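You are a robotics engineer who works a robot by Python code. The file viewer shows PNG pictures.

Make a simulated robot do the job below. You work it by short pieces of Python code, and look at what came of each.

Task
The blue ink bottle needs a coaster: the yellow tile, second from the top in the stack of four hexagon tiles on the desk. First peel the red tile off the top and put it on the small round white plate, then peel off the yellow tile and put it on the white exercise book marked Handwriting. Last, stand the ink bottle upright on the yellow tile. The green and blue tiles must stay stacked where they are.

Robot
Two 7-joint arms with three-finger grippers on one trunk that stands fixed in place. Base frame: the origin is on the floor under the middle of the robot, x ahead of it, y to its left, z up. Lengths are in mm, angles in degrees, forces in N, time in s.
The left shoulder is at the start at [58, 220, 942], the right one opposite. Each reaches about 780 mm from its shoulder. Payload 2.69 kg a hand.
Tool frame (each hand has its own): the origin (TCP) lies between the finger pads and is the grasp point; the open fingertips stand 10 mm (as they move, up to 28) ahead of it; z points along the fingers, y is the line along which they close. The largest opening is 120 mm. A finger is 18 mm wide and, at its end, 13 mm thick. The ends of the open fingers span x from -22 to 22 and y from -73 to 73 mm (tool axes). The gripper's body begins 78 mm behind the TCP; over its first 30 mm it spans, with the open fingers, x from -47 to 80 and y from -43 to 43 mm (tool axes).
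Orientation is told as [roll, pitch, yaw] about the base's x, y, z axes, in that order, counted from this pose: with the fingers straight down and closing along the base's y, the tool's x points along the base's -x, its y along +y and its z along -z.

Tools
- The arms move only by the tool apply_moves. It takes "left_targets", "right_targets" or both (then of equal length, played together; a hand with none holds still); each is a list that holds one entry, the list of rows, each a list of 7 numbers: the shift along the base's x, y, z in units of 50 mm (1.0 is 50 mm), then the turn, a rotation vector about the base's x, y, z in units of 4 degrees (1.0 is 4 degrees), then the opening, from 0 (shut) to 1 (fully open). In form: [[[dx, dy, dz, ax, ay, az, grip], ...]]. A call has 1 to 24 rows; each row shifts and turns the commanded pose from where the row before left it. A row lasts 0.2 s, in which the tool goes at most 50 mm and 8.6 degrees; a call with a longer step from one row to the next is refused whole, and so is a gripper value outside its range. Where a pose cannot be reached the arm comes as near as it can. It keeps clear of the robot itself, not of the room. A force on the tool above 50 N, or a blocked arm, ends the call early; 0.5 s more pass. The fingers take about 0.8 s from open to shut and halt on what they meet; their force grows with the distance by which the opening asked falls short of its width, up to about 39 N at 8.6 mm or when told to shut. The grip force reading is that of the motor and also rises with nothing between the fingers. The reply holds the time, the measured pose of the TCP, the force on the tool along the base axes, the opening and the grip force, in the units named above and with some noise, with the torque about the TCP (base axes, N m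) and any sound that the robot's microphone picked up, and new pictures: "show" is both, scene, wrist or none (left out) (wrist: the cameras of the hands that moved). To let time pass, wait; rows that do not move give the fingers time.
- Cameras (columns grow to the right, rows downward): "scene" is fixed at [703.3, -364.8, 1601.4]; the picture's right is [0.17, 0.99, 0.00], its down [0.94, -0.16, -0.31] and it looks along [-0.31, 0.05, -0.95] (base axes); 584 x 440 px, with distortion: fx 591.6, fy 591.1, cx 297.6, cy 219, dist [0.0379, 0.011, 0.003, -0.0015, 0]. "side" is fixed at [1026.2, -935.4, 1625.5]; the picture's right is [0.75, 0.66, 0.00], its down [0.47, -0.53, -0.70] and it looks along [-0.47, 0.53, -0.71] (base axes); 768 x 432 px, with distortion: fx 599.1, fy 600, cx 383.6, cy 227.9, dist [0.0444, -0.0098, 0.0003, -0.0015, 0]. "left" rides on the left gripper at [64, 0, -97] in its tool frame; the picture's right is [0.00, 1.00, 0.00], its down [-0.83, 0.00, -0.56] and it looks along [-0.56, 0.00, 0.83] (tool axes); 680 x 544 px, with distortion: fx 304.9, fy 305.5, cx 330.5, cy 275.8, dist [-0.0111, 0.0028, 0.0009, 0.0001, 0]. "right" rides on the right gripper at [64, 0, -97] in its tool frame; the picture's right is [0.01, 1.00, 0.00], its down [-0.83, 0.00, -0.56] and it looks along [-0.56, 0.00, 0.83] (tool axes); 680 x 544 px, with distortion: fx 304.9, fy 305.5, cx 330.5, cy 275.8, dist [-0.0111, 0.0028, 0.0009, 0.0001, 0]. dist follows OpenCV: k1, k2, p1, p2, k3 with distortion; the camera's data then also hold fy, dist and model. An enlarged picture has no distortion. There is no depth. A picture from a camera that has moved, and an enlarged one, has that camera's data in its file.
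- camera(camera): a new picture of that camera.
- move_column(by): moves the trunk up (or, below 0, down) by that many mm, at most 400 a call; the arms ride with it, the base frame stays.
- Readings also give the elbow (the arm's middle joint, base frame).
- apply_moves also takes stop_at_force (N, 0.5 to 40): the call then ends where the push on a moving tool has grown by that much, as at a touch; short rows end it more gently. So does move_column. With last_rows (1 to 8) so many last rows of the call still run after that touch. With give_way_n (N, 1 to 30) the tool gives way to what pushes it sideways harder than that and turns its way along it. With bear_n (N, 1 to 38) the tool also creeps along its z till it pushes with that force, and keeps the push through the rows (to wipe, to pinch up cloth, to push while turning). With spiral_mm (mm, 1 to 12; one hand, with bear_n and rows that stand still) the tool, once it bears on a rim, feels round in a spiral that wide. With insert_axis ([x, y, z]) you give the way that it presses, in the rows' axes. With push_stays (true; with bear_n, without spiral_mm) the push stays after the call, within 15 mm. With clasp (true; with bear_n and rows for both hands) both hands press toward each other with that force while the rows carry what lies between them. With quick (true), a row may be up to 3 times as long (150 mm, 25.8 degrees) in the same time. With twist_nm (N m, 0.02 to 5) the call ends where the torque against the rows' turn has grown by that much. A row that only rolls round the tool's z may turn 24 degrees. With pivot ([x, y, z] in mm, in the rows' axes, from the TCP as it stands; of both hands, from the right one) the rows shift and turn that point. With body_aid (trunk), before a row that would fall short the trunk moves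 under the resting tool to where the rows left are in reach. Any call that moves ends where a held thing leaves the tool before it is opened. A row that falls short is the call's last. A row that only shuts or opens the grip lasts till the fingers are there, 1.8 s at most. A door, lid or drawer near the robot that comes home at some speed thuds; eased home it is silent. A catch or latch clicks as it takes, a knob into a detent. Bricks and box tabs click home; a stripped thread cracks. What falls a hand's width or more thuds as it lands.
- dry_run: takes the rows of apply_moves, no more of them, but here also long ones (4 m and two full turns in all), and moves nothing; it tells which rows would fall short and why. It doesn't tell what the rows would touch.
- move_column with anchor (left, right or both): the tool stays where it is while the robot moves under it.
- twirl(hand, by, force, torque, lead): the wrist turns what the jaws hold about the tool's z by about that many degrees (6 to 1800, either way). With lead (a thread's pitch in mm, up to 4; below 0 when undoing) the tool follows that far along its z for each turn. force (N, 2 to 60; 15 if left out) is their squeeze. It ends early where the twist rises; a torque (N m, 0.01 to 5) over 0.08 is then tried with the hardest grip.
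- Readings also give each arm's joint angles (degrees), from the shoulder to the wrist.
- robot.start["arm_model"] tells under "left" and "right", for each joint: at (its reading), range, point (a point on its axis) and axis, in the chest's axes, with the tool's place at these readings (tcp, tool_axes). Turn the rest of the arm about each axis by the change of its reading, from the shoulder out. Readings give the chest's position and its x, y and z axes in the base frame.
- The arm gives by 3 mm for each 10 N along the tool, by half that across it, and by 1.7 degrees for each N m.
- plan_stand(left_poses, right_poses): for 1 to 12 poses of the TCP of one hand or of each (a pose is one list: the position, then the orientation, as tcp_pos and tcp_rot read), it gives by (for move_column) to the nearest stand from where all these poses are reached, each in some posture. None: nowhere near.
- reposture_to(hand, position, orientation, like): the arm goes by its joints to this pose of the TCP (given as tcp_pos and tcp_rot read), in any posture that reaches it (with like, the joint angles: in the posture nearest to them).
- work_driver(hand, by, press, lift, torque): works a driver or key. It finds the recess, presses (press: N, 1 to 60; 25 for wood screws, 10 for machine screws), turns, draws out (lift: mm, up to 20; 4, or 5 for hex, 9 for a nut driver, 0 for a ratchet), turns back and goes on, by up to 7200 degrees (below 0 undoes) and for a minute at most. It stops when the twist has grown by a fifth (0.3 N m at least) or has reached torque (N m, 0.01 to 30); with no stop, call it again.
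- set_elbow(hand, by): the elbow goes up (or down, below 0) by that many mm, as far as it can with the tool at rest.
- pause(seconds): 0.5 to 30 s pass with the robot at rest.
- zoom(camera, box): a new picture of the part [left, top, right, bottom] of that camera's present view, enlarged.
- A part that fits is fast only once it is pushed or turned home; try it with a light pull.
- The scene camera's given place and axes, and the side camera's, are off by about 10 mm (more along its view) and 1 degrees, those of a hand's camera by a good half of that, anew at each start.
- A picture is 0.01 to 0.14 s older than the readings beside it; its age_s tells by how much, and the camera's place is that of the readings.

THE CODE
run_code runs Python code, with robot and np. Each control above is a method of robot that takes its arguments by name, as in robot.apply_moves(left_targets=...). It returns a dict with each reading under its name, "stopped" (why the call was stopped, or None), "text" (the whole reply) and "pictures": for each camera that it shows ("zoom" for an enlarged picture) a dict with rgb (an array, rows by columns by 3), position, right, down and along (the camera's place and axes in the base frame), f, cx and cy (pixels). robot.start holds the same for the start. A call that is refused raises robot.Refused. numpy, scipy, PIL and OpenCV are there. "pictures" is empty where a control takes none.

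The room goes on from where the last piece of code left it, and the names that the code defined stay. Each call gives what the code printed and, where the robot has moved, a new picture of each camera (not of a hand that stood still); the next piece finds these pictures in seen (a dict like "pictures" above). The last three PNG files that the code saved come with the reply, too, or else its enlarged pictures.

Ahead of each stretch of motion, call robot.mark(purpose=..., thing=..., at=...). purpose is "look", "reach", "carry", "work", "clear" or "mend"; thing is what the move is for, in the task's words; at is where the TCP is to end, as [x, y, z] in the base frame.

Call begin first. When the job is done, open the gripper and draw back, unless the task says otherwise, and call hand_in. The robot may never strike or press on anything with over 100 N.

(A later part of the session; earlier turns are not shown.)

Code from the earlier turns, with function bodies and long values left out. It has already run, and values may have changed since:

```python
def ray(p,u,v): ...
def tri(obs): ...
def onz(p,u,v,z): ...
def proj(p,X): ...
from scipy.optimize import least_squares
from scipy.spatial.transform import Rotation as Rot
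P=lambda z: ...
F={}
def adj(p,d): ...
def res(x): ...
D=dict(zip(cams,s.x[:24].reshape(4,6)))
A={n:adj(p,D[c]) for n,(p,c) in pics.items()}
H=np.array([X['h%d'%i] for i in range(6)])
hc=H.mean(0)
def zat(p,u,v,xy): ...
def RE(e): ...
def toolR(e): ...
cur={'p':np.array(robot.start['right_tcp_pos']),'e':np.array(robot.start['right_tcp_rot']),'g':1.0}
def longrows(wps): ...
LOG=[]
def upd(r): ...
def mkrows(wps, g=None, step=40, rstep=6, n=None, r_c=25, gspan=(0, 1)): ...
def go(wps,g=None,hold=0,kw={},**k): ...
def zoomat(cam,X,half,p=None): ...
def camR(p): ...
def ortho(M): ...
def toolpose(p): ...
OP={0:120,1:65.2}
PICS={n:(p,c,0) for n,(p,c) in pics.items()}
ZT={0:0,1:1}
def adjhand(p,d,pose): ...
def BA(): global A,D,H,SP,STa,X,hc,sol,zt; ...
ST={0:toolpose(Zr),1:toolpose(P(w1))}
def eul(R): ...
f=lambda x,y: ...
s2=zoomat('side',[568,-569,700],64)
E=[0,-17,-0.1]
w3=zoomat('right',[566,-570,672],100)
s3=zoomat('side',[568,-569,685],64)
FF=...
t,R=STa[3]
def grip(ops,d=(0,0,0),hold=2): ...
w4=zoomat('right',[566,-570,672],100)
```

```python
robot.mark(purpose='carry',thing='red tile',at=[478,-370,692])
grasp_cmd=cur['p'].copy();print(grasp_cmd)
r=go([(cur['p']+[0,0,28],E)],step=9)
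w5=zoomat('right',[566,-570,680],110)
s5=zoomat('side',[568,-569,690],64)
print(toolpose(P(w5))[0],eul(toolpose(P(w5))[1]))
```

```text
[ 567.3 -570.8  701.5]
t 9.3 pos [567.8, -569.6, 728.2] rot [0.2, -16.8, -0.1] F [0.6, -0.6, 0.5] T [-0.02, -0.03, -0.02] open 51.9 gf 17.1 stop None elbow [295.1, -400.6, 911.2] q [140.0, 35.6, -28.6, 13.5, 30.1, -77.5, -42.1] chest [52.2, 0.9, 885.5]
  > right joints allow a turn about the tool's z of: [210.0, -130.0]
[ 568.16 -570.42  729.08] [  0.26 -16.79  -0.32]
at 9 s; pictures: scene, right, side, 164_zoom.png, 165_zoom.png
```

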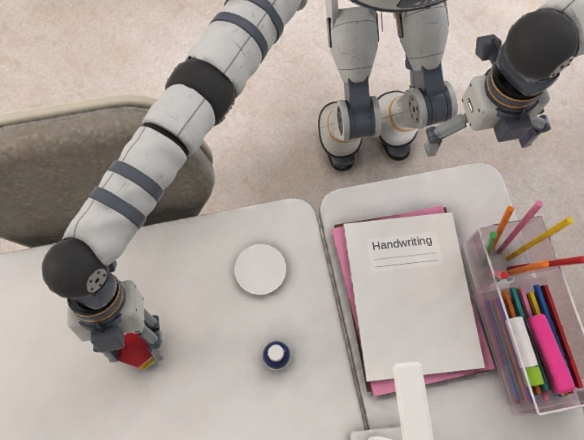

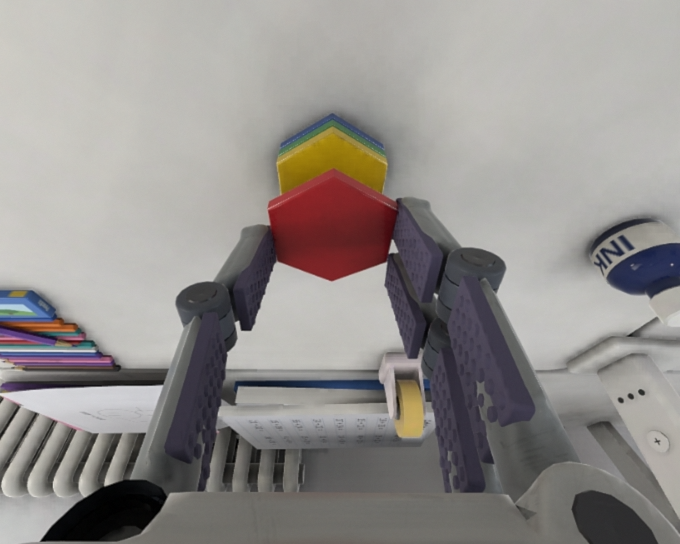

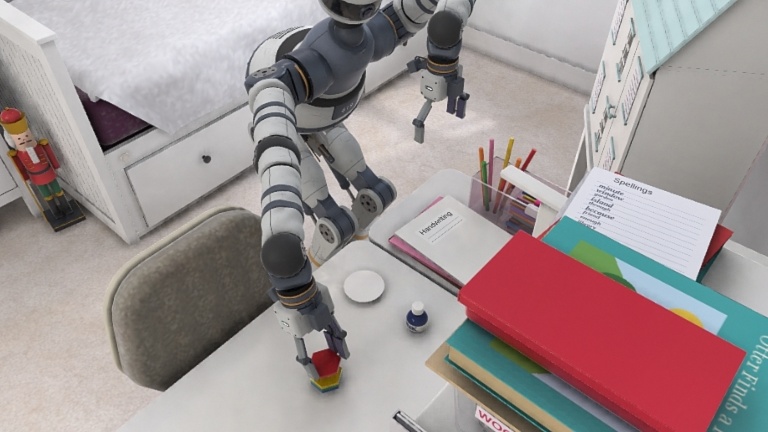

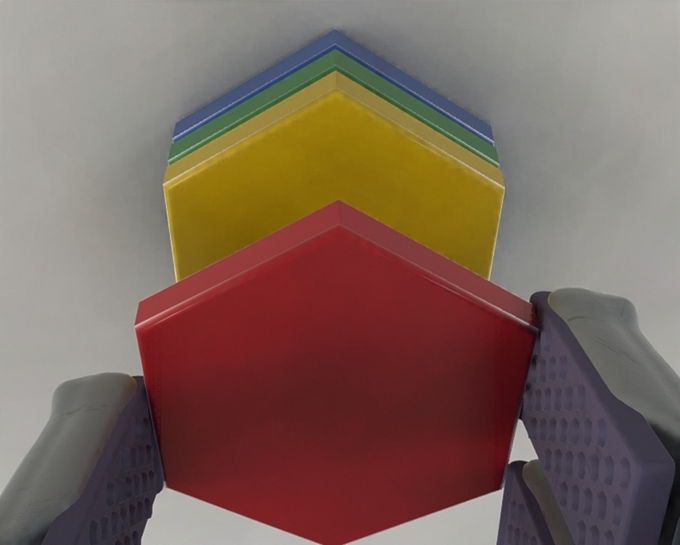

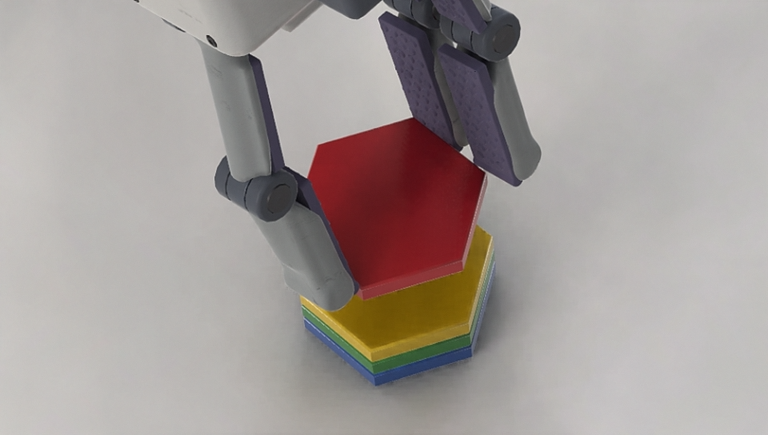

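```python
rim=[('b1',161,113),('b1',310,113),('b1',236,40),('b1',236,185.5),('b2',160,152),('b2',357,148),('b2',261,73),('b2',256,226),('b3',213,131),('b3',435,127),('b3',326,39),('b3',322,219),('b4',148,98),('b4',215,40),('b4',380,180),('b4',312,238)]
def fitcirc(rim,x0):
    s=least_squares(lambda x:[np.linalg.norm(onz(A[n],u,v,x[2])[:2]-x[:2])-x[3] for n,u,v in rim],x0);print(s.x,s.fun);return s.x
pl=fitcirc(rim,[479,-370,660,40])
E2=[0,-15.5,-0.1]
tgt=np.array([pl[0]-2,pl[1]-.5,pl[2]+32.3+12])
r=go([([545,-520,742],E2),([tgt[0],tgt[1],735],E2),(tgt,E2)],step=35,r_c=25,hold=1)
w6=zoomat('right',[pl[0],pl[1],pl[2]],130)
s6=zoomat('side',[pl[0],pl[1],pl[2]+15],64)
print(toolpose(P(w6))[0],eul(toolpose(P(w6))[1]))
```

```text
[ 480.04 -369.45  658.98   42.04] [ 0.03  0.11  0.23 -0.2  -0.12  0.06  0.12 -0.44  0.76 -0.66 -0.06 -0.44
 -0.34 -0.07  0.45  0.59]
t 11.9 pos [479.6, -369.2, 701.7] rot [0.4, -15.4, -0.5] F [-0.1, 0.2, 0.3] T [-0.01, -0.03, 0.0] open 51.9 gf 17.4 stop None elbow [294.4, -182.2, 1061.6] q [167.8, -11.5, -43.5, 105.6, 66.9, -47.4, -72.6] chest [52.2, 0.9, 885.6]
  > right joints allow a turn about the tool's z of: [250.0, -100.0]
[ 480.1  -367.7   701.81] [  0.36 -15.44  -0.49]
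at 12 s; pictures: scene, right, side, 170_zoom.png, 171_zoom.png
```

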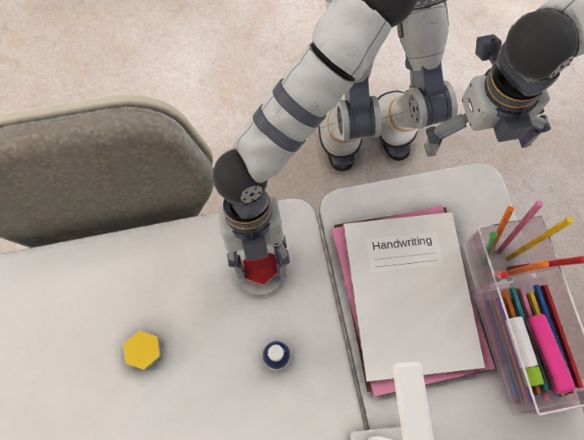

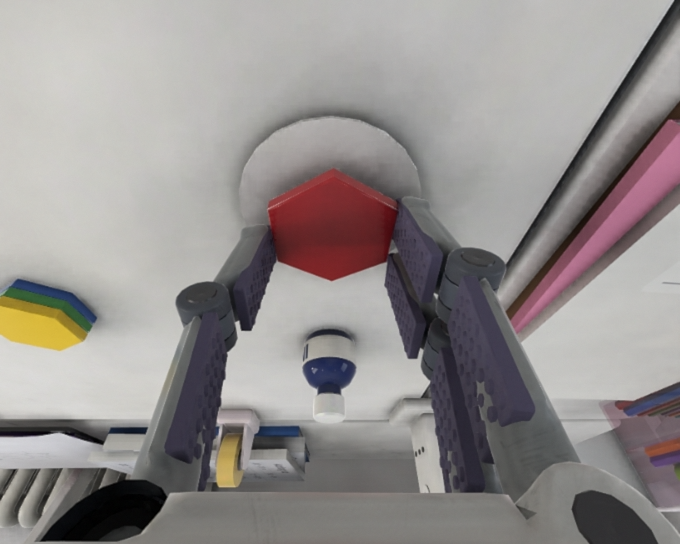

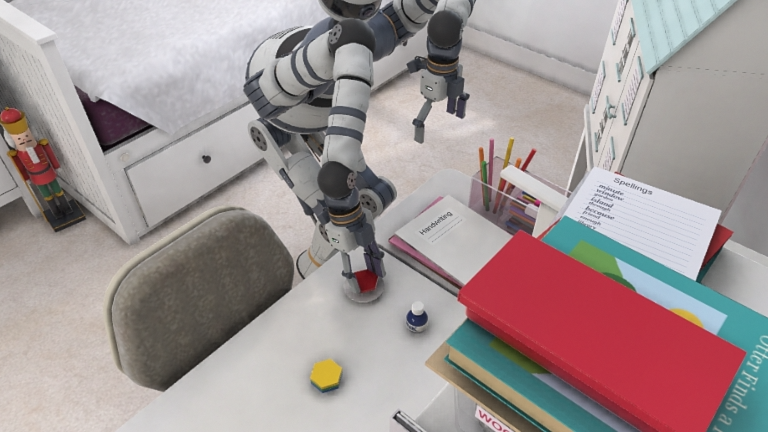

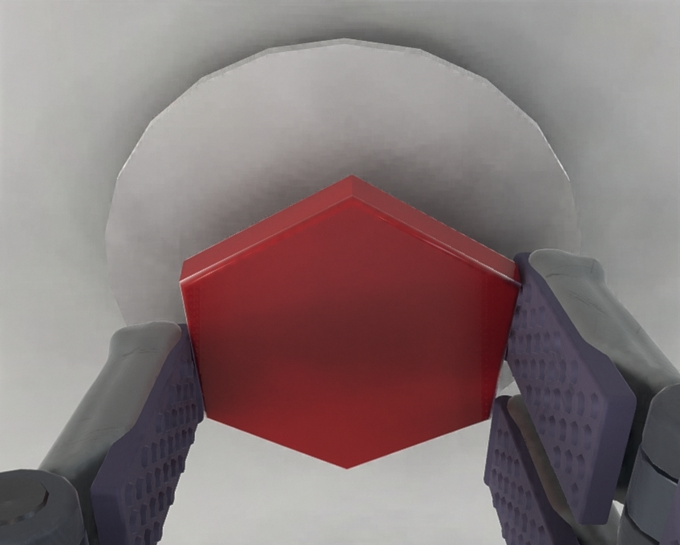

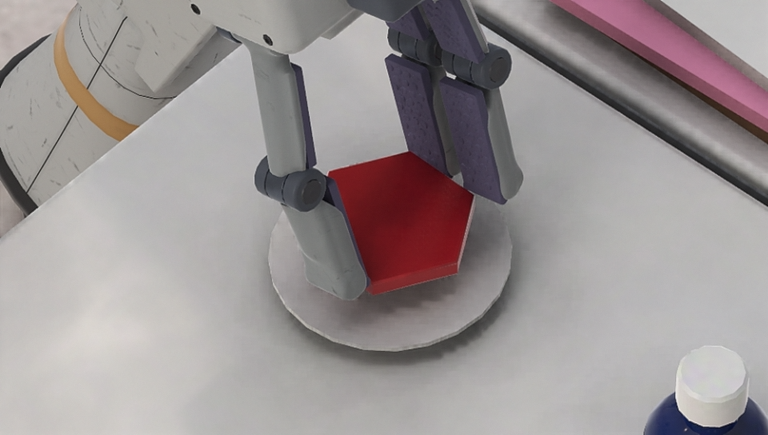

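```python
def handpic(z): p=P(z);return adjhand(p,D['right'],toolpose(p))
A['w6']=handpic(w6);A['s6']=adj(P(s6),D['side'])
pts=[(345,43),(270,53),(201,80),(150,123),(118,177),(106,239),(110,292),(420,53),(487,82),(537,125),(569,180),(580,240)]
s_=least_squares(lambda x:[np.linalg.norm(onz(A['w6'],u,v,x[2])[:2]-x[:2])-42.15 for u,v in pts],[480,-370,659]);print(s_.x,s_.fun)
fitcirc(rim+[('w6',*q) for q in pts],pl)
t,R=toolpose(P(w6))
print('f1 low',t+R@[22,26,27.5],'pred side',proj(A['s6'],t+R@[-22.4,26.2,27.5]),'obs 503,205')
t3,R3=toolpose(P(w4));tile_in_hand=R3.T@(np.array([hc[0],hc[1]+.5,671.2])-t3);print('tile bottom centre',t+R@tile_in_hand)
wb2=robot.zoom(camera='right',box=[265,320,395,430])
y1=robot.zoom(camera='scene',box=[105,315,180,385])
y2=robot.zoom(camera='side',box=[290,340,365,410])
```

```text
[ 481.07 -368.6   658.51] [-0.1  -0.16  0.15  0.12 -0.12 -0.31  0.29  0.01  0.13  0.14 -0.01 -0.15]
[ 480.22 -369.09  659.13   41.87] [ 0.56 -0.09  0.47 -0.12  0.42 -0.14  0.02 -0.01  1.28 -0.84  0.4  -0.57
  0.12  0.32  0.31  0.5  -0.42 -0.59 -0.36 -0.44 -0.67 -0.82 -0.13 -0.17
  0.11  0.27  0.28  0.3 ]
f1 low [ 466.4  -341.41  669.6 ] pred side [506.73 204.32] obs 503,205
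tile bottom centre [ 481.17 -367.78  671.48]
at 12 s; pictures: 173_zoom.png, 174_zoom.png, 175_zoom.png
```

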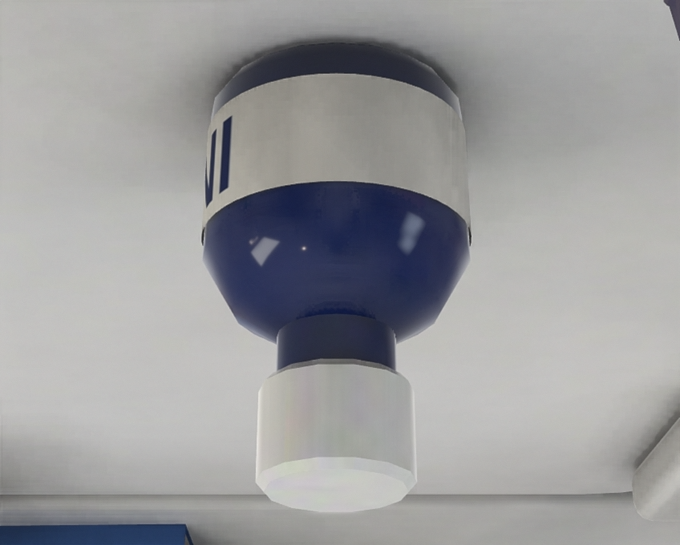

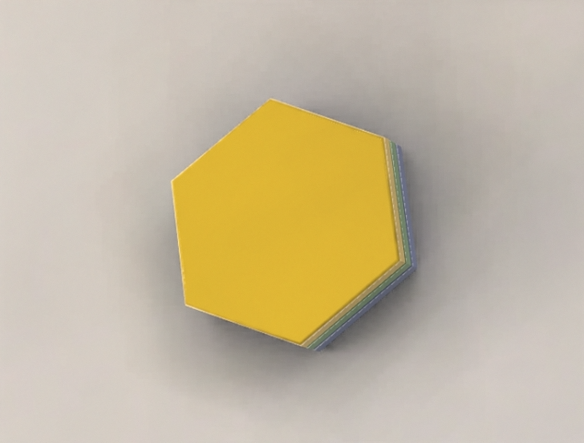

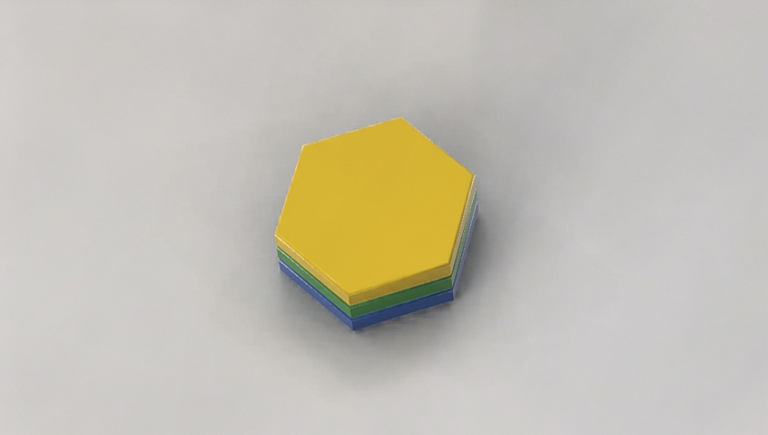

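```python
r=go([(cur['p']+[-.3,-.8,-10.8],E2)],step=4,hold=1,kw=dict(stop_at_force=3))
if r['right_tcp_pos'][2]<693.5:
    robot.mark(purpose='clear',thing='red tile',at=[479,-370,730])
    r=grip([53,58,64],hold=1)
    w7=zoomat('right',[pl[0],pl[1],pl[2]],130)
    s7=zoomat('side',[pl[0],pl[1],pl[2]+15],64)
```

```text
t 13.2 pos [478.7, -369.3, 691.8] rot [0.4, -15.4, -0.6] F [-0.2, 0.1, 2.7] T [0.07, 0.04, -0.02] open 51.9 gf 16.4 stop None elbow [294.7, -186.1, 1053.9] q [167.0, -10.7, -42.5, 105.7, 67.9, -46.0, -73.6] chest [52.0, 1.0, 885.7]
  > right joints allow a turn about the tool's z of: [250.0, -100.0]
t 15.0 pos [478.8, -369.1, 691.6] rot [0.6, -15.5, -0.4] F [-0.7, 0.0, -0.9] T [0.05, 0.0, -0.02] open 64.3 gf 0.1 stop None elbow [297.0, -186.2, 1056.9] q [167.0, -10.5, -42.4, 105.7, 67.8, -46.0, -73.9] chest [52.2, 0.9, 885.6]
  > right joints allow a turn about the tool's z of: [250.0, -100.0]
at 15 s; pictures: scene, right, side, 180_zoom.png, 181_zoom.png
```

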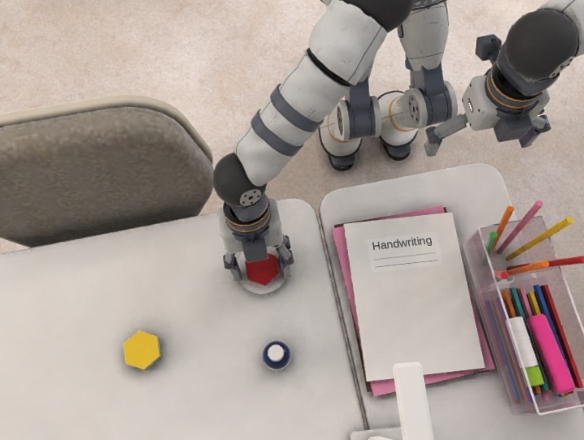

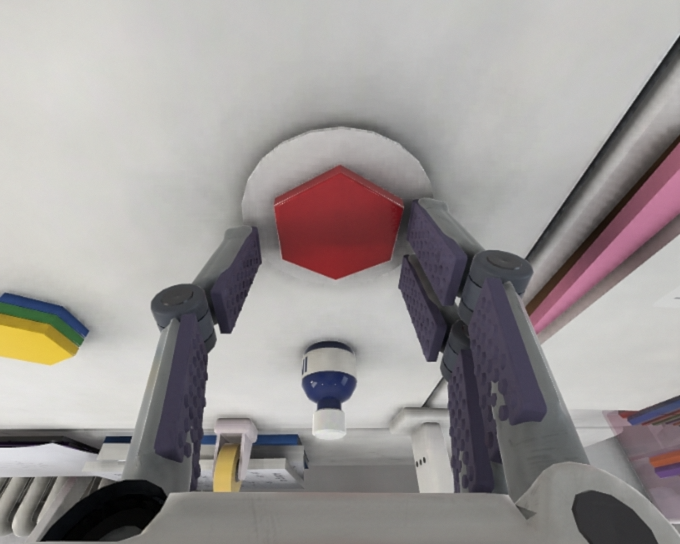

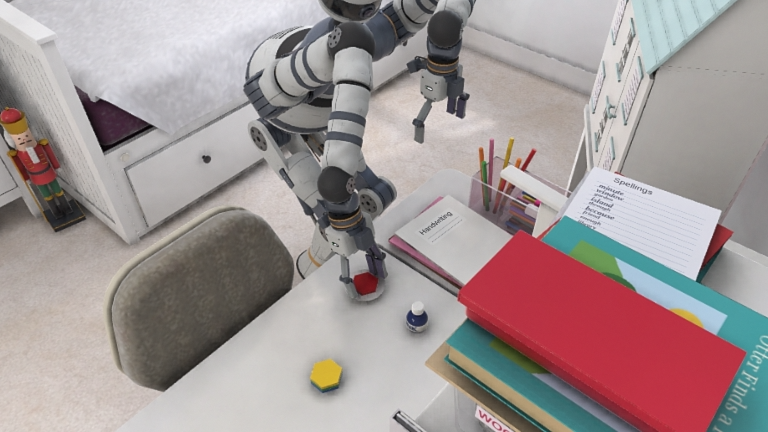

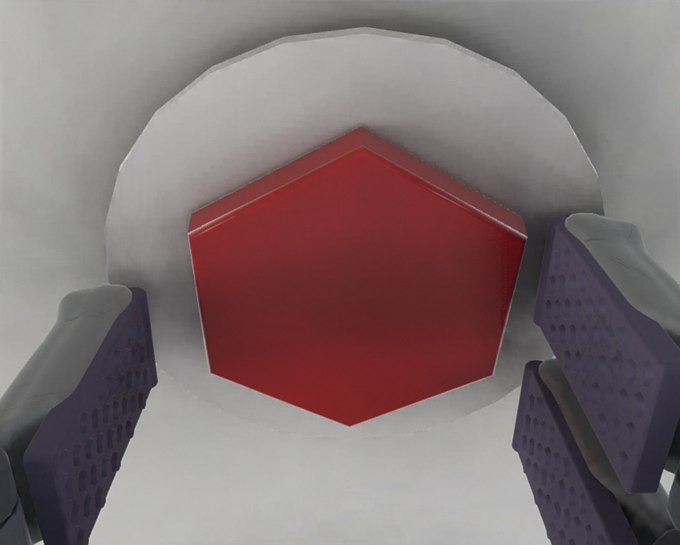

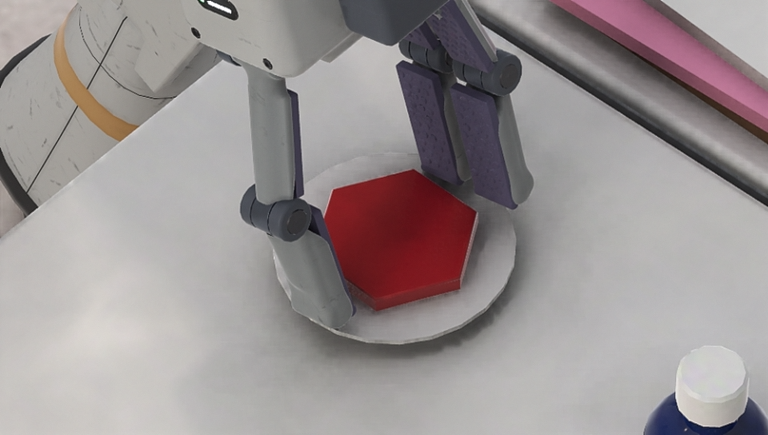

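```python
robot.mark(purpose='reach',thing='yellow tile',at=[568,-570,695])
p=cur['p']
r=go([([p[0],p[1],738],E),([566,-571,730],E),([567.2,-571.1,706],E)],step=35,r_c=22)
if r: r=go([([567.2,-571.1,695.0],E)],step=6,hold=1)
w8=zoomat('right',[566,-570,665],100)
s8=zoomat('side',[568,-569,680],64)
print(toolpose(P(w8))[0],eul(toolpose(P(w8))[1]))
```

```text
t 17.8 pos [569.2, -570.3, 705.1] rot [0.5, -16.8, -0.2] F [0.2, -1.1, 0.1] T [-0.01, 0.01, 0.01] open 64.3 gf 0.0 stop None elbow [302.5, -390.8, 906.5] q [136.1, 31.6, -55.1, 18.4, 60.6, -76.6, -47.6] chest [52.3, 0.9, 885.2]
  > right joints allow a turn about the tool's z of: [220.0, -130.0]
t 18.6 pos [568.0, -570.1, 694.6] rot [0.6, -16.9, -0.3] F [0.5, 0.0, -0.2] T [0.02, -0.02, 0.02] open 64.3 gf 0.1 stop None elbow [306.7, -386.4, 910.8] q [136.5, 30.2, -54.5, 22.8, 60.8, -74.3, -50.0] chest [52.3, 0.9, 885.2]
  > right joints allow a turn about the tool's z of: [220.0, -130.0]
[ 567.1  -569.7   694.77] [  0.66 -16.9   -0.16]
at 19 s; pictures: scene, right, side, 188_zoom.png, 189_zoom.png
```

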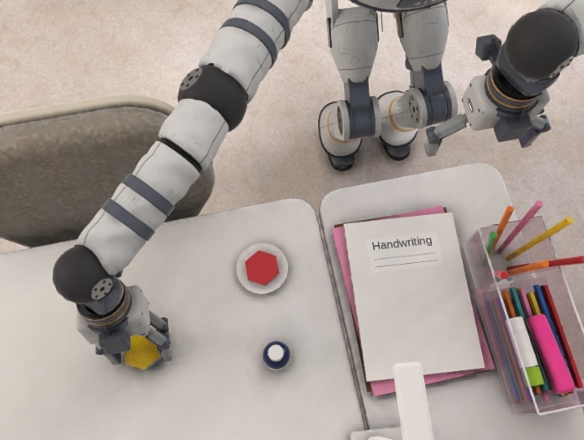

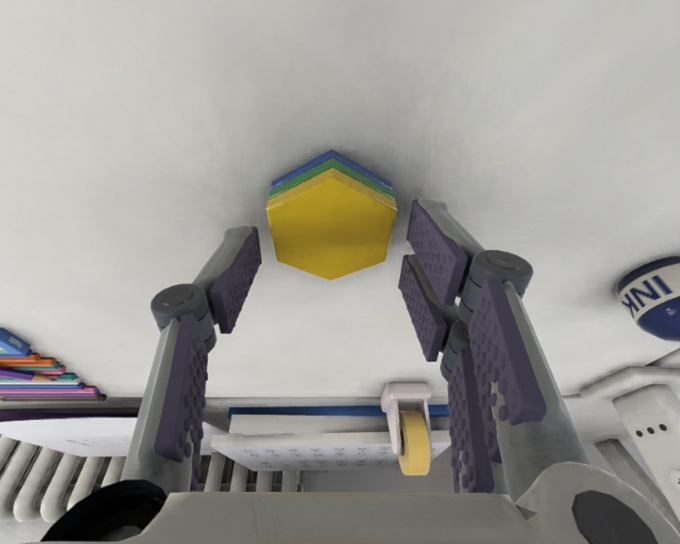

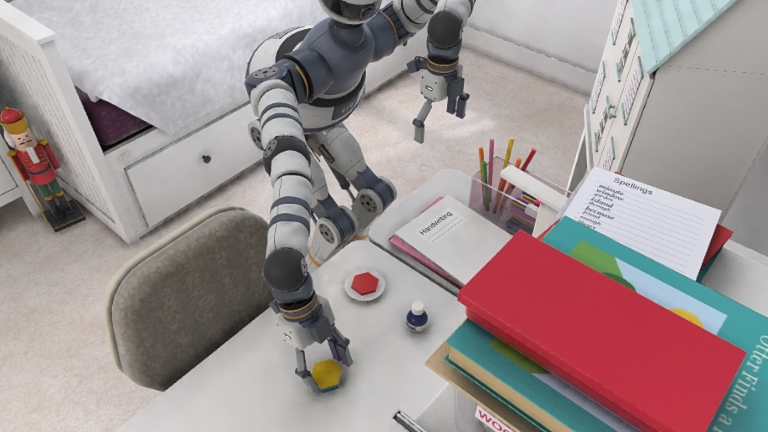

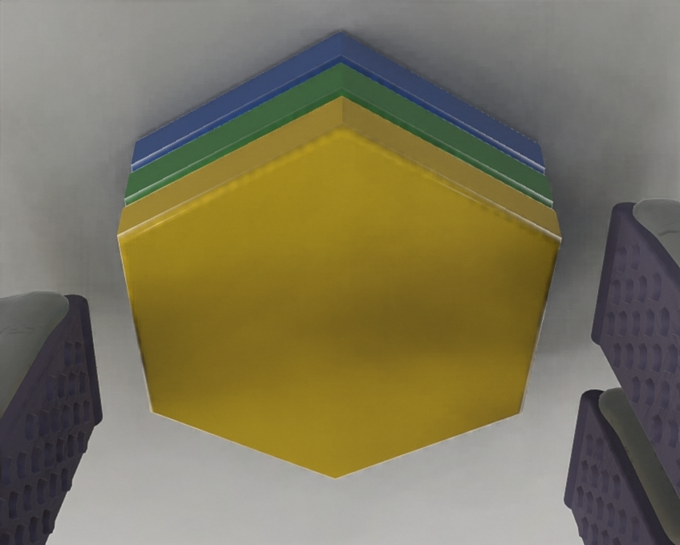

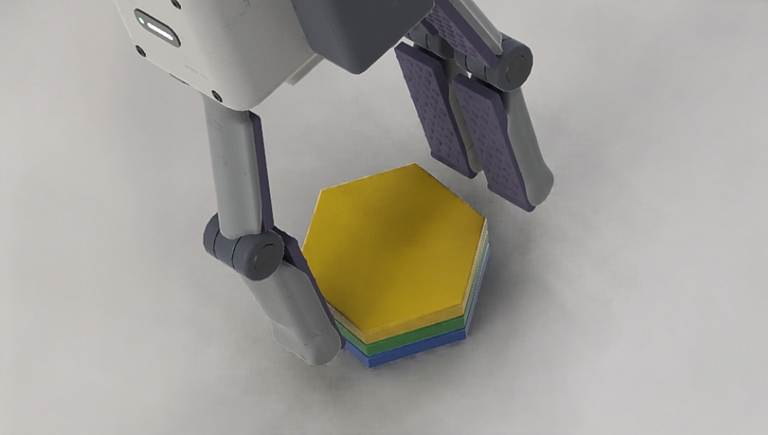

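```python
def hexfit(p,uvs,x0,rad=29.79):
    ang=np.radians([180,120,60,0,-60,-120])
    s=least_squares(lambda x:np.concatenate([proj(p,[x[0]+rad*np.cos(a+x[3]),x[1]+rad*np.sin(a+x[3]),x[2]])-uv for a,uv in zip(ang,uvs) if uv is not None]),list(x0)+[0]);print('hexfit',s.x,np.abs(s.fun).max());return s.x
hy=hexfit(handpic(w8),[(343,124),(562,239),(523,412),(335,479),(151,412),(118,235)],[570,-570,670])
t,R=toolpose(P(w8));dz=(t+R@[9,-25.8,27.5]-hy[:3]);print(dz,t+R@[5.5,0,25.5]-hy[:3])
if -4.8<dz[2]<-3:
    r=grip([60,56,52,47.5],hold=1)
    if r['right_finger_force']>8:
        robot.mark(purpose='carry',thing='yellow tile',at=[578,-150,702])
        r=go([(cur['p']+[0,0,28],E)],step=9)
        w9=zoomat('right',[566,-570,680],110)
        s9=zoomat('side',[568,-569,685],64)
        for tt in (15.5,17):
            print(robot.dry_run(right_targets=[longrows([([545,-480,765],[0,-tt,0]),([540,-280,765],[0,-tt,0]),([578,-150,745],[0,-tt,0]),([578,-150,700],[0,-tt,0])])])['text'])
```

```text
hexfit [ 568.64 -569.79  670.21    0.  ] 1.5602818693998586
[ -2.14 -25.39  -4.65] [ 0.61  0.38 -1.43]
t 20.6 pos [568.1, -570.1, 694.6] rot [0.2, -16.9, 0.0] F [-0.1, 0.5, 0.0] T [-0.01, 0.0, 0.04] open 52.2 gf 15.1 stop None elbow [309.4, -383.5, 913.8] q [137.0, 29.4, -54.7, 24.6, 60.5, -73.5, -50.7] chest [52.3, 0.9, 885.2]
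  > right joints allow a turn about the tool's z of: [220.0, -130.0]
t 22.0 pos [567.8, -570.2, 722.6] rot [0.2, -16.8, 0.0] F [-0.3, 0.2, -0.8] T [-0.02, 0.0, -0.02] open 52.2 gf 14.7 stop None elbow [302.5, -393.7, 916.9] q [138.6, 31.2, -55.4, 19.1, 58.9, -77.6, -47.5] chest [52.3, 1.0, 885.2]
  > right joints allow a turn about the tool's z of: [220.0, -130.0]
every row is in reach
every row is in reach
at 22 s; pictures: scene, right, side, 195_zoom.png, 196_zoom.png
```

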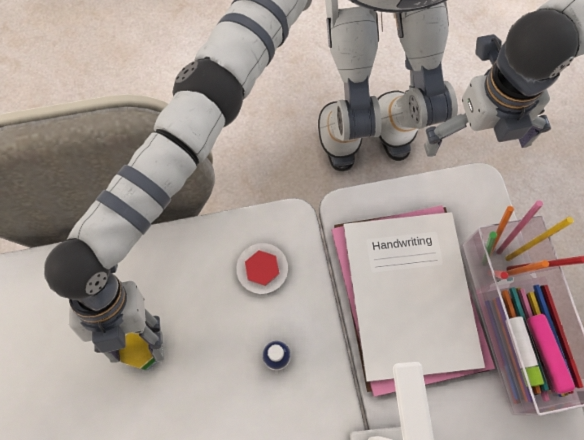

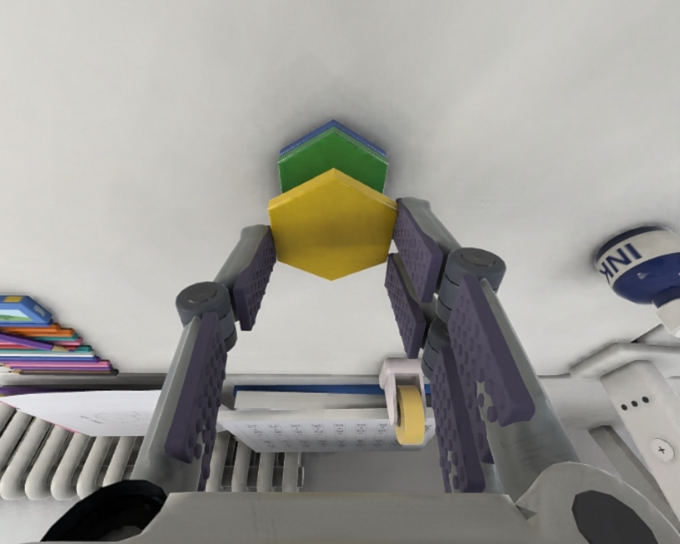

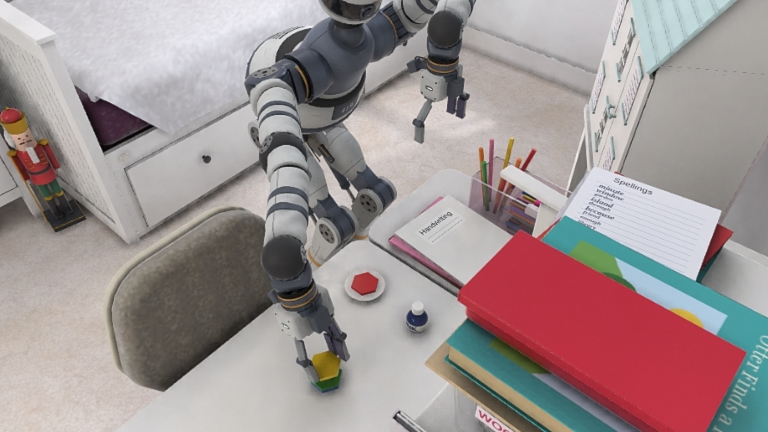

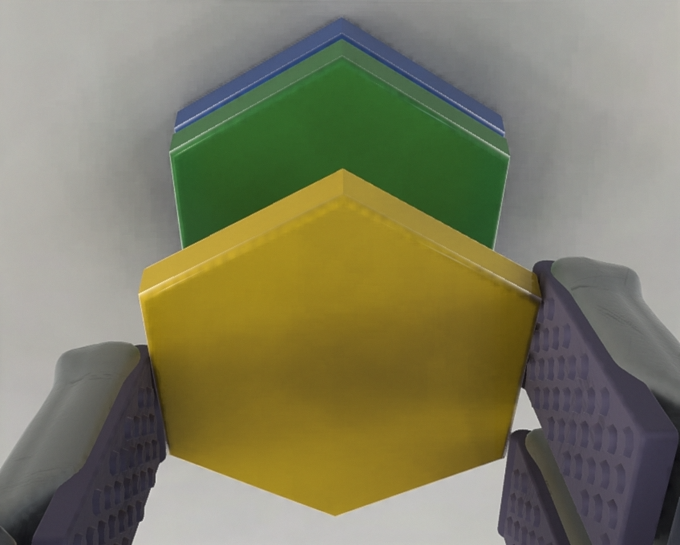

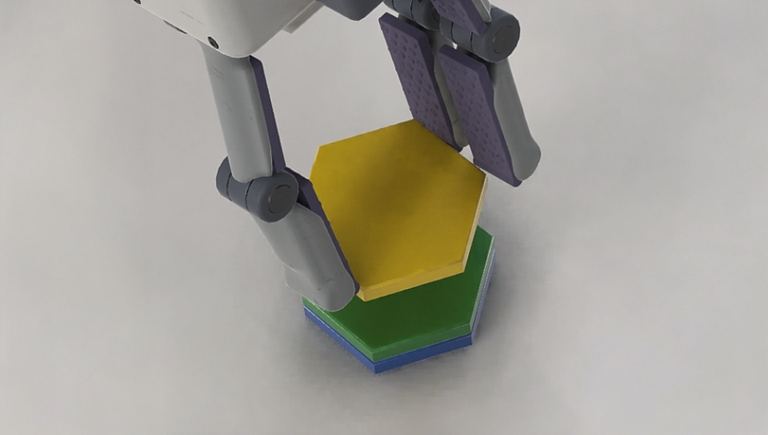

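```python
robot.mark(purpose='carry',thing='yellow tile',at=[574,-165,702])
E3=[0,-15.5,15]
r=go([([560,-510,760],E3),([574,-166,760],E3),([574,-166,716],E3)],step=38,r_c=30,hold=1)
w10=zoomat('right',[545,-150,670],200)
s10=zoomat('side',[565,-165,690],64)
l10=robot.zoom(camera='left',box=[130,180,350,400])
print(toolpose(P(w10))[0],eul(toolpose(P(w10))[1]))
```

```text
t 28.4 pos [582.4, -485.7, 747.4] rot [5.4, -10.9, 2.9] F [-0.2, 0.6, -0.4] T [0.0, 0.0, 0.01] open 52.2 gf 15.3 stop stopped in row 19 (right hand): the arm was blocked; the commanded pose is now the measured one elbow [300.9, -388.3, 933.8] q [134.6, 30.5, -121.4, 1.2, 126.6, -93.4, -34.4] chest [52.3, 0.9, 885.2]
  > right joints allow a turn about the tool's z of: [200.0, -130.0]
  > stops so far: 1
  > stopped in row 19 (right hand): the arm was blocked; the commanded pose is now the measured one
[ 581.34 -486.23  748.25] [  5.38 -11.07   2.98]
at 28 s; pictures: scene, right, side, 203_zoom.png, 204_zoom.png, 205_zoom.png
```

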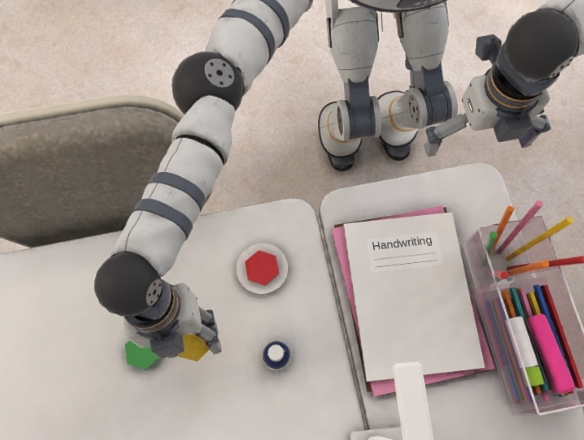

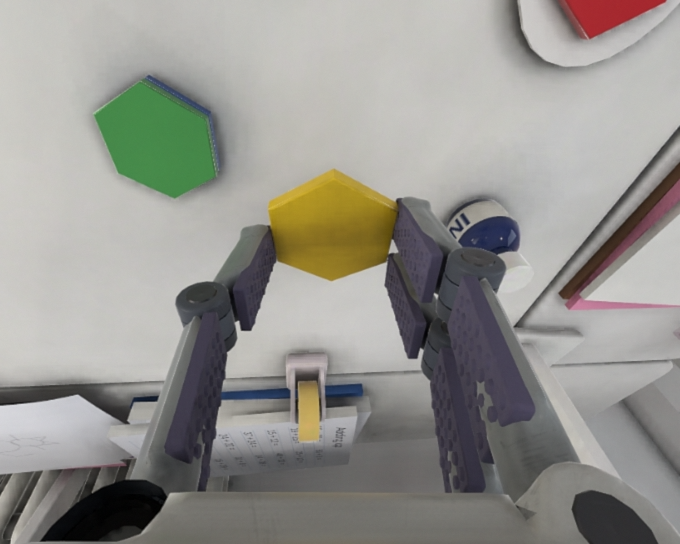

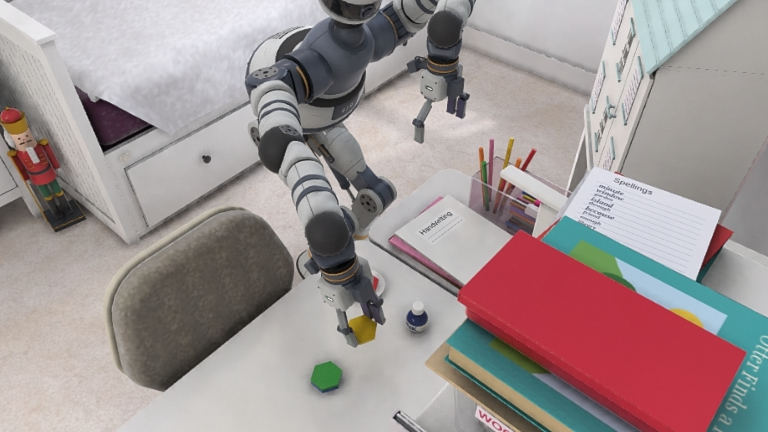

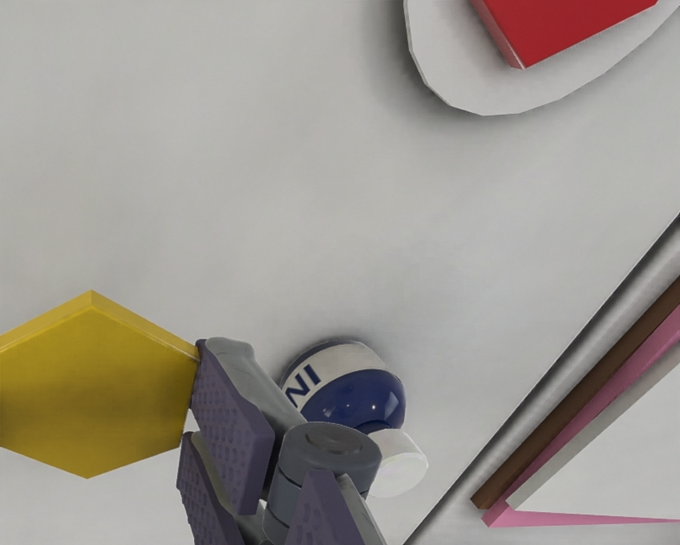

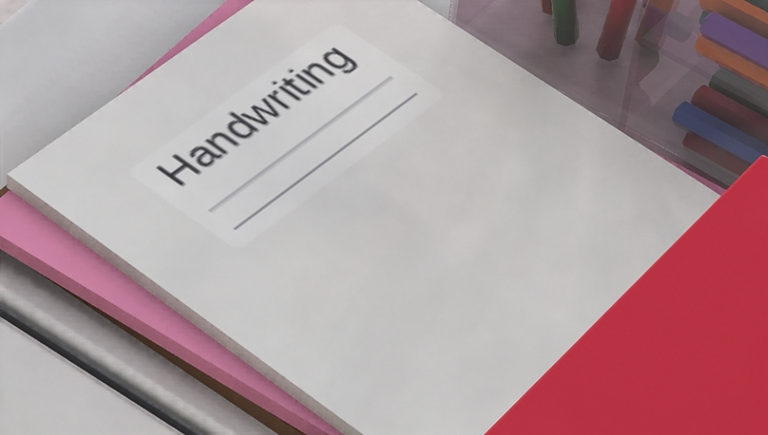

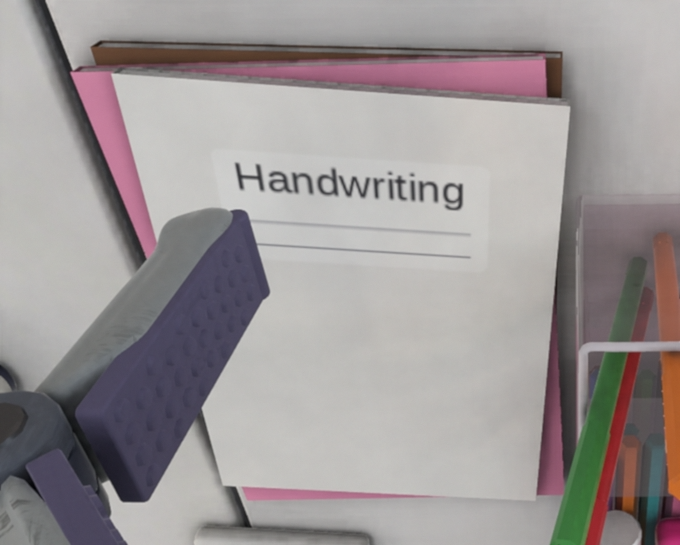

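```python
cur['e']=cur['me'].copy()
M=robot.start['arm_model']['right']
def fk(q,rd=None,full=False):
    rd=rd or LOG[-1]
    Rm=np.eye(3);tm=np.zeros(3);pts=[]
    for i in range(7):
        a=np.array(M['axis'][i]);p=np.array(M['point'][i]);pts.append(Rm@p+tm)
        Ri=Rot.from_rotvec(a/np.linalg.norm(a)*np.radians(q[i]-M['at'][i])).as_matrix()
        tm=tm+Rm@(p-Ri@p);Rm=Rm@Ri
    C=np.array(rd['chest axes']).T;c=np.array(rd['chest position'])
    out=c+C@(Rm@M['tcp']+tm),ortho(C@Rm@np.array(M['tool_axes']).T)
    return out+([c+C@p for p in pts],) if full else out
for r_ in LOG[-6:]:
    t,R=fk(r_['right_joint angles'],r_);print(t-r_['right_tcp_pos'],eul(R)-r_['right_tcp_rot'])
q0=np.array(LOG[-1]['right_joint angles'])
for e in (0,2,5,8,10,12,15,20,25,30):
    q=q0.copy();q[3]=e;P_=fk(q,full=True)[2];print(e,round(np.linalg.norm(P_[5]-P_[1]),1),end='; ')
def ik(p,e,j3,q):
    def f(q):
        t,R=fk(q);return np.r_[t-p,200*Rot.from_matrix(R@toolR(e).T).as_rotvec(),q[2]-j3]
    s=least_squares(f,q);return s.x,s.cost
print()
for tg,e in(([560,-450,770],[0,-15.5,5]),([560,-400,775],[0,-15.5,6]),([574,-166,775],E3)):
  for j3 in(-30,-60):
    q1,c=ik(np.array(tg),e,j3,[160,10,j3,70,-j3,-60,-60]);print(tg,j3,q1,round(c,3),'elbow',fk(q1,full=True)[2][3])
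    for s in np.linspace(0,1,7)[1:-1]:
        t,R=fk(q0+(q1-q0)*s);print('   ',t,eul(R))
```

```text
[ 0.26  0.67 -1.23] [-0.09  0.09 -0.02]
[-0.19  1.81 -1.56] [0.05 0.05 0.06]
[ 0.16  1.37 -0.7 ] [-0.03 -0.07  0.15]
[-0.71  0.8  -1.56] [-0.16  0.14 -0.06]
[ 0.06  1.01 -1.17] [-0.12 -0.06 -0.02]
[-0.96  0.32 -0.29] [-0.1  -0.02  0.18]
0 560.0; 2 560.9; 5 561.9; 8 562.5; 10 562.8; 12 562.8; 15 562.6; 20 561.3; 25 559.0; 30 555.6; 
[560, -450, 770] -30 [168.48  14.85 -30.    64.27  24.38 -58.32 -45.89] 0.0 elbow [ 285.14 -307.61 1049.91]
    [ 601.75 -530.89  814.43] [  0.45 -22.69  -3.  ]
    [ 595.25 -568.52  849.74] [ -0.25 -29.09 -10.35]
    [ 579.3  -584.08  848.9 ] [  1.23 -29.73 -15.94]
    [ 566.82 -568.18  823.72] [  2.3  -26.04 -16.12]
    [ 561.36 -520.77  792.52] [  1.93 -20.54  -9.11]
[560, -450, 770] -60 [155.22   1.63 -60.    64.27  62.22 -72.19 -61.95] 0.0 elbow [ 325.2  -252.12 1010.88]
    [ 608.95 -502.66  800.98] [  0.6  -20.28   2.62]
    [ 617.42 -516.92  836.24] [ -2.09 -26.23   1.1 ]
    [ 613.26 -523.    847.6 ] [ -2.86 -28.49  -0.72]
    [ 601.6  -515.42  836.05] [ -2.35 -27.09  -1.53]
    [ 584.3  -490.87  807.46] [ -1.32 -22.5    0.09]
[560, -400, 775] -30 [171.39   7.16 -30.    72.72  28.46 -55.53 -45.51] 0.0 elbow [ 282.29 -269.68 1067.46]
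    [ 608.87 -525.47  823.38] [  0.65 -24.3   -3.19]
    [ 606.19 -557.39  864.15] [  0.74 -31.63 -11.14]
    [ 592.91 -565.62  864.22] [  2.97 -32.37 -17.26]
    [ 581.41 -539.75  837.01] [  4.05 -28.2  -17.22]
    [ 572.34 -480.78  802.44] [  2.93 -21.88  -9.29]
[560, -400, 775] -60 [157.02  -7.32 -60.    72.72  64.89 -71.64 -62.29] 0.0 elbow [ 322.09 -206.55 1019.72]
    [ 615.64 -494.89  808.23] [  0.56 -21.38   2.9 ]
    [ 627.87 -500.72  848.55] [ -1.91 -28.07   1.49]
    [ 625.53 -497.92  861.7 ] [ -2.32 -30.61  -0.38]
    [ 613.67 -481.08  848.89] [ -1.62 -28.99  -1.13]
    [ 592.86 -447.58  816.9 ] [ -0.76 -23.69   0.75]
[574, -166, 775] -30 [171.26 -27.28 -30.    80.58  52.48 -59.88 -41.96] 0.0 elbow [ 267.8   -98.46 1051.04]
    [ 639.43 -465.7   835.65] [  3.15 -26.38   0.82]
    [ 665.26 -437.74  891.59] [  5.55 -35.61  -3.79]
    [ 673.01 -392.57  905.7 ] [  9.38 -37.82  -7.46]
    [ 665.28 -324.75  883.52] [ 10.21 -34.21  -5.81]
    [ 634.43 -242.11  836.25] [  6.6  -26.54   2.3 ]
[574, -166, 775] -60 [156.71 -39.51 -60.    80.58  76.5  -76.63 -50.52] 0.0 elbow [279.23 -52.98 990.68]
    [ 638.11 -443.88  816.44] [  2.1  -22.18   5.24]
    [ 667.13 -395.05  864.03] [  1.38 -29.64   5.96]
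    [ 674.83 -339.91  881.91] [  2.32 -32.65   6.04]
    [ 663.56 -279.14  869.26] [  3.22 -31.04   7.03]
    [ 631.02 -217.54  830.73] [  2.58 -25.15  10.06]
at 28 s; pictures: none, as the robot has not moved
```

```python
for tg,e in(([600,-450,770],[0,-15.5,4]),([595,-430,775],[0,-15.5,4]),([590,-465,770],[0,-15.5,4]),([610,-400,780],[0,-15.5,5])):
  for j3 in(-45,-65,-85):
    q1,c=ik(np.array(tg),e,j3,[150,10,j3,50,-j3,-70,-50])
    T=np.array([fk(q0+(q1-q0)*s)[0] for s in np.linspace(0,1,21)])
    print(tg,j3,q1,round(c,3),'len',np.linalg.norm(np.diff(T,axis=0),axis=1).sum().round(),'min',T.min(0),'max',T.max(0))
```

```text
[600, -450, 770] -45 [154.17  11.1  -45.    45.33  44.66 -70.85 -46.11] 0.0 len 188.0 min [ 581.44 -523.78  747.11] max [ 613.57 -450.    825.51]
[600, -450, 770] -65 [147.26   6.31 -65.    45.33  66.83 -78.3  -51.36] 0.0 len 152.0 min [ 581.44 -498.94  747.11] max [ 620.39 -450.    816.51]
[600, -450, 770] -85 [139.3    4.19 -85.    45.33  87.55 -86.95 -53.33] 0.0 len 112.0 min [ 581.44 -485.94  747.11] max [ 618.65 -450.    799.08]
[595, -430, 775] -45 [157.31   6.82 -45.    52.83  45.32 -68.6  -47.13] 0.0 len 223.0 min [ 581.44 -522.07  747.11] max [ 617.78 -430.    839.6 ]
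[595, -430, 775] -65 [149.38   1.27 -65.    52.83  67.29 -77.28 -53.17] 0.0 len 183.0 min [ 581.44 -494.66  747.11] max [ 625.02 -430.    829.2 ]
[595, -430, 775] -85 [140.3   -1.16 -85.    52.82  87.24 -87.18 -55.42] 0.0 len 140.0 min [ 581.44 -485.38  747.11] max [ 622.42 -430.    809.04]
[590, -465, 770] -45 [155.23  12.66 -45.    46.67  43.89 -70.41 -48.22] 0.0 len 196.0 min [ 581.44 -534.69  747.11] max [ 609.27 -465.    827.74]
[590, -465, 770] -65 [147.99   7.67 -65.    46.66  66.39 -78.13 -53.79] 0.0 len 153.0 min [ 581.44 -508.28  747.11] max [ 615.65 -465.    818.49]
[590, -465, 770] -85 [139.66   5.45 -85.    46.66  87.32 -87.14 -55.9 ] 0.0 len 109.0 min [ 581.44 -491.03  747.11] max [ 613.73 -465.    800.41]
[610, -400, 780] -45 [156.2    3.78 -45.    50.65  46.47 -70.01 -44.15] 0.0 len 224.0 min [ 581.44 -503.62  747.11] max [ 626.5  -400.    838.74]
[610, -400, 780] -65 [148.8   -1.41 -65.    50.65  67.8  -78.21 -49.64] 0.0 len 192.0 min [ 581.44 -485.42  747.11] max [ 633.32 -400.    828.92]
[610, -400, 780] -85 [140.3   -3.69 -85.    50.65  87.35 -87.48 -51.7 ] 0.0 len 156.0 min [ 581.44 -485.38  747.11] max [ 630.63 -400.    810.02]
at 28 s; pictures: none, as the robot has not moved
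```

```python
tg=[600,-425,780];e=[0,-15.5,5]
q1,c=ik(np.array(tg),e,-55,[150,10,-55,50,55,-70,-50]);print(q1)
robot.mark(purpose='mend',thing='yellow tile',at=tg)
r=robot.reposture_to(hand='right',position=tg,orientation=e,like=[float(v) for v in q1]);upd(r)
cur['p']=np.array(tg,float);cur['e']=np.array(e,float)
rows,_=mkrows([([574,-166,760],E3),([574,-166,716],E3)],step=38,r_c=20)
print(robot.dry_run(right_targets=[rows])['text'])
for j3 in (-10,-20,-30,-40):
    q2,c=ik(np.array([574,-166,716]),E3,j3,[160,-20,j3,80,50,-60,-50]);print(q2,c,fk(q2,full=True)[2][3],fk(q2,full=True)[2][5])
```

```text
[153.23   3.92 -55.    50.44  56.42 -73.96 -49.88]
Traceback (most recent call last):
  File "code29", line 5, in <module>
    r=robot.reposture_to(hand='right',position=tg,orientation=e,like=[float(v) for v in q1]);upd(r)
Refused: it found no way there; nothing moved
at 28 s; pictures: scene, side
```

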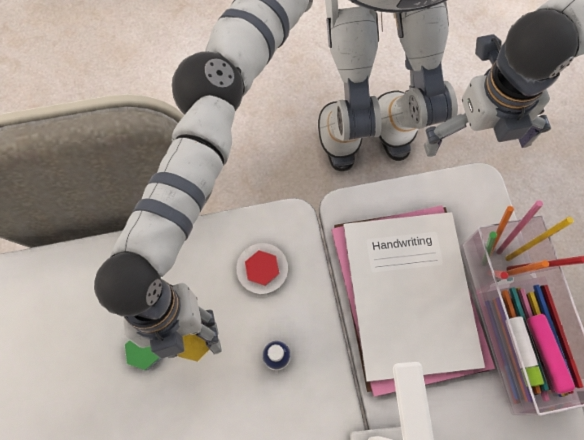

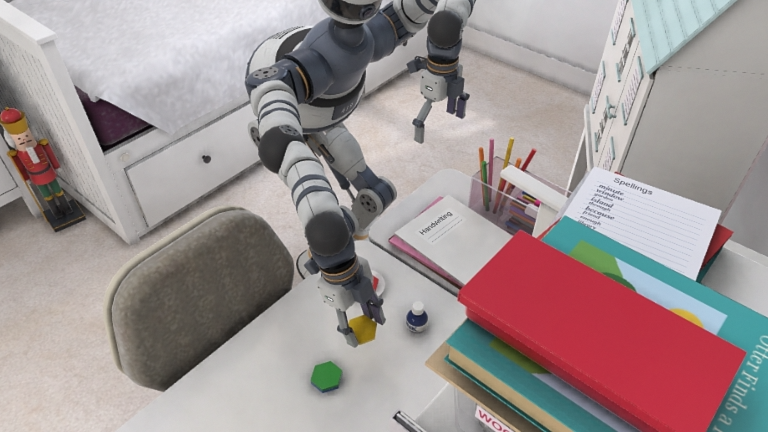

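```python
print(cur)
p0=cur['p'].copy();e0=cur['e'].copy()
for nm,w in (('inward',[(p0+[-20,15,0],e0)]),('level',[(p0+[0,0,10],[0,-15.5,3])]),('onward',[([580,-425,765],[0,-15.5,5])]),('book',[([574,-166,760],E3)]),('out2',[(p0+[1.6,1.2,0],e0)]),('out6',[(p0+[5,3.7,0],e0)]),('out-in',[(p0+[5,3.7,0],e0),([580,-425,765],[0,-15.5,5])])):
    print(nm,robot.dry_run(right_targets=[longrows(w)])['text'])
```

```text
{'p': array([ 582.4, -485.7,  747.4]), 'e': array([  5.4, -10.9,   2.9]), 'g': 0.3958333333333333, 'm': array([ 582.4, -485.7,  747.4]), 'me': array([  5.4, -10.9,   2.9])}
inward right hand would fall short: row 1 (row 1: joint 4 at its end (1 is at the shoulder); short by 25.0 mm and 0.0 degrees; another posture of the arm reaches the last pose; with body_aid the robot looks for a place from which the rows are in reach)
level right hand would fall short: row 1 (row 1: joint 4 at its end (1 is at the shoulder); short by 9.0 mm and 7.0 degrees; another posture of the arm reaches the last pose; with body_aid the robot looks for a place from which the rows are in reach)
onward right hand would fall short: row 1 (row 1: joint 4 at its end (1 is at the shoulder); short by 62.0 mm and 8.0 degrees; another posture of the arm reaches the last pose; with body_aid the robot looks for a place from which the rows are in reach)
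book right hand would fall short: row 1 (row 1: joint 4 at its end (1 is at the shoulder); short by 318.0 mm and 13.0 degrees; another posture of the arm reaches the last pose; with body_aid the robot looks for a place from which the rows are in reach)
out2 every row is in reach
out6 every row is in reach
out-in every row is in reach
at 28 s; pictures: scene, side
```

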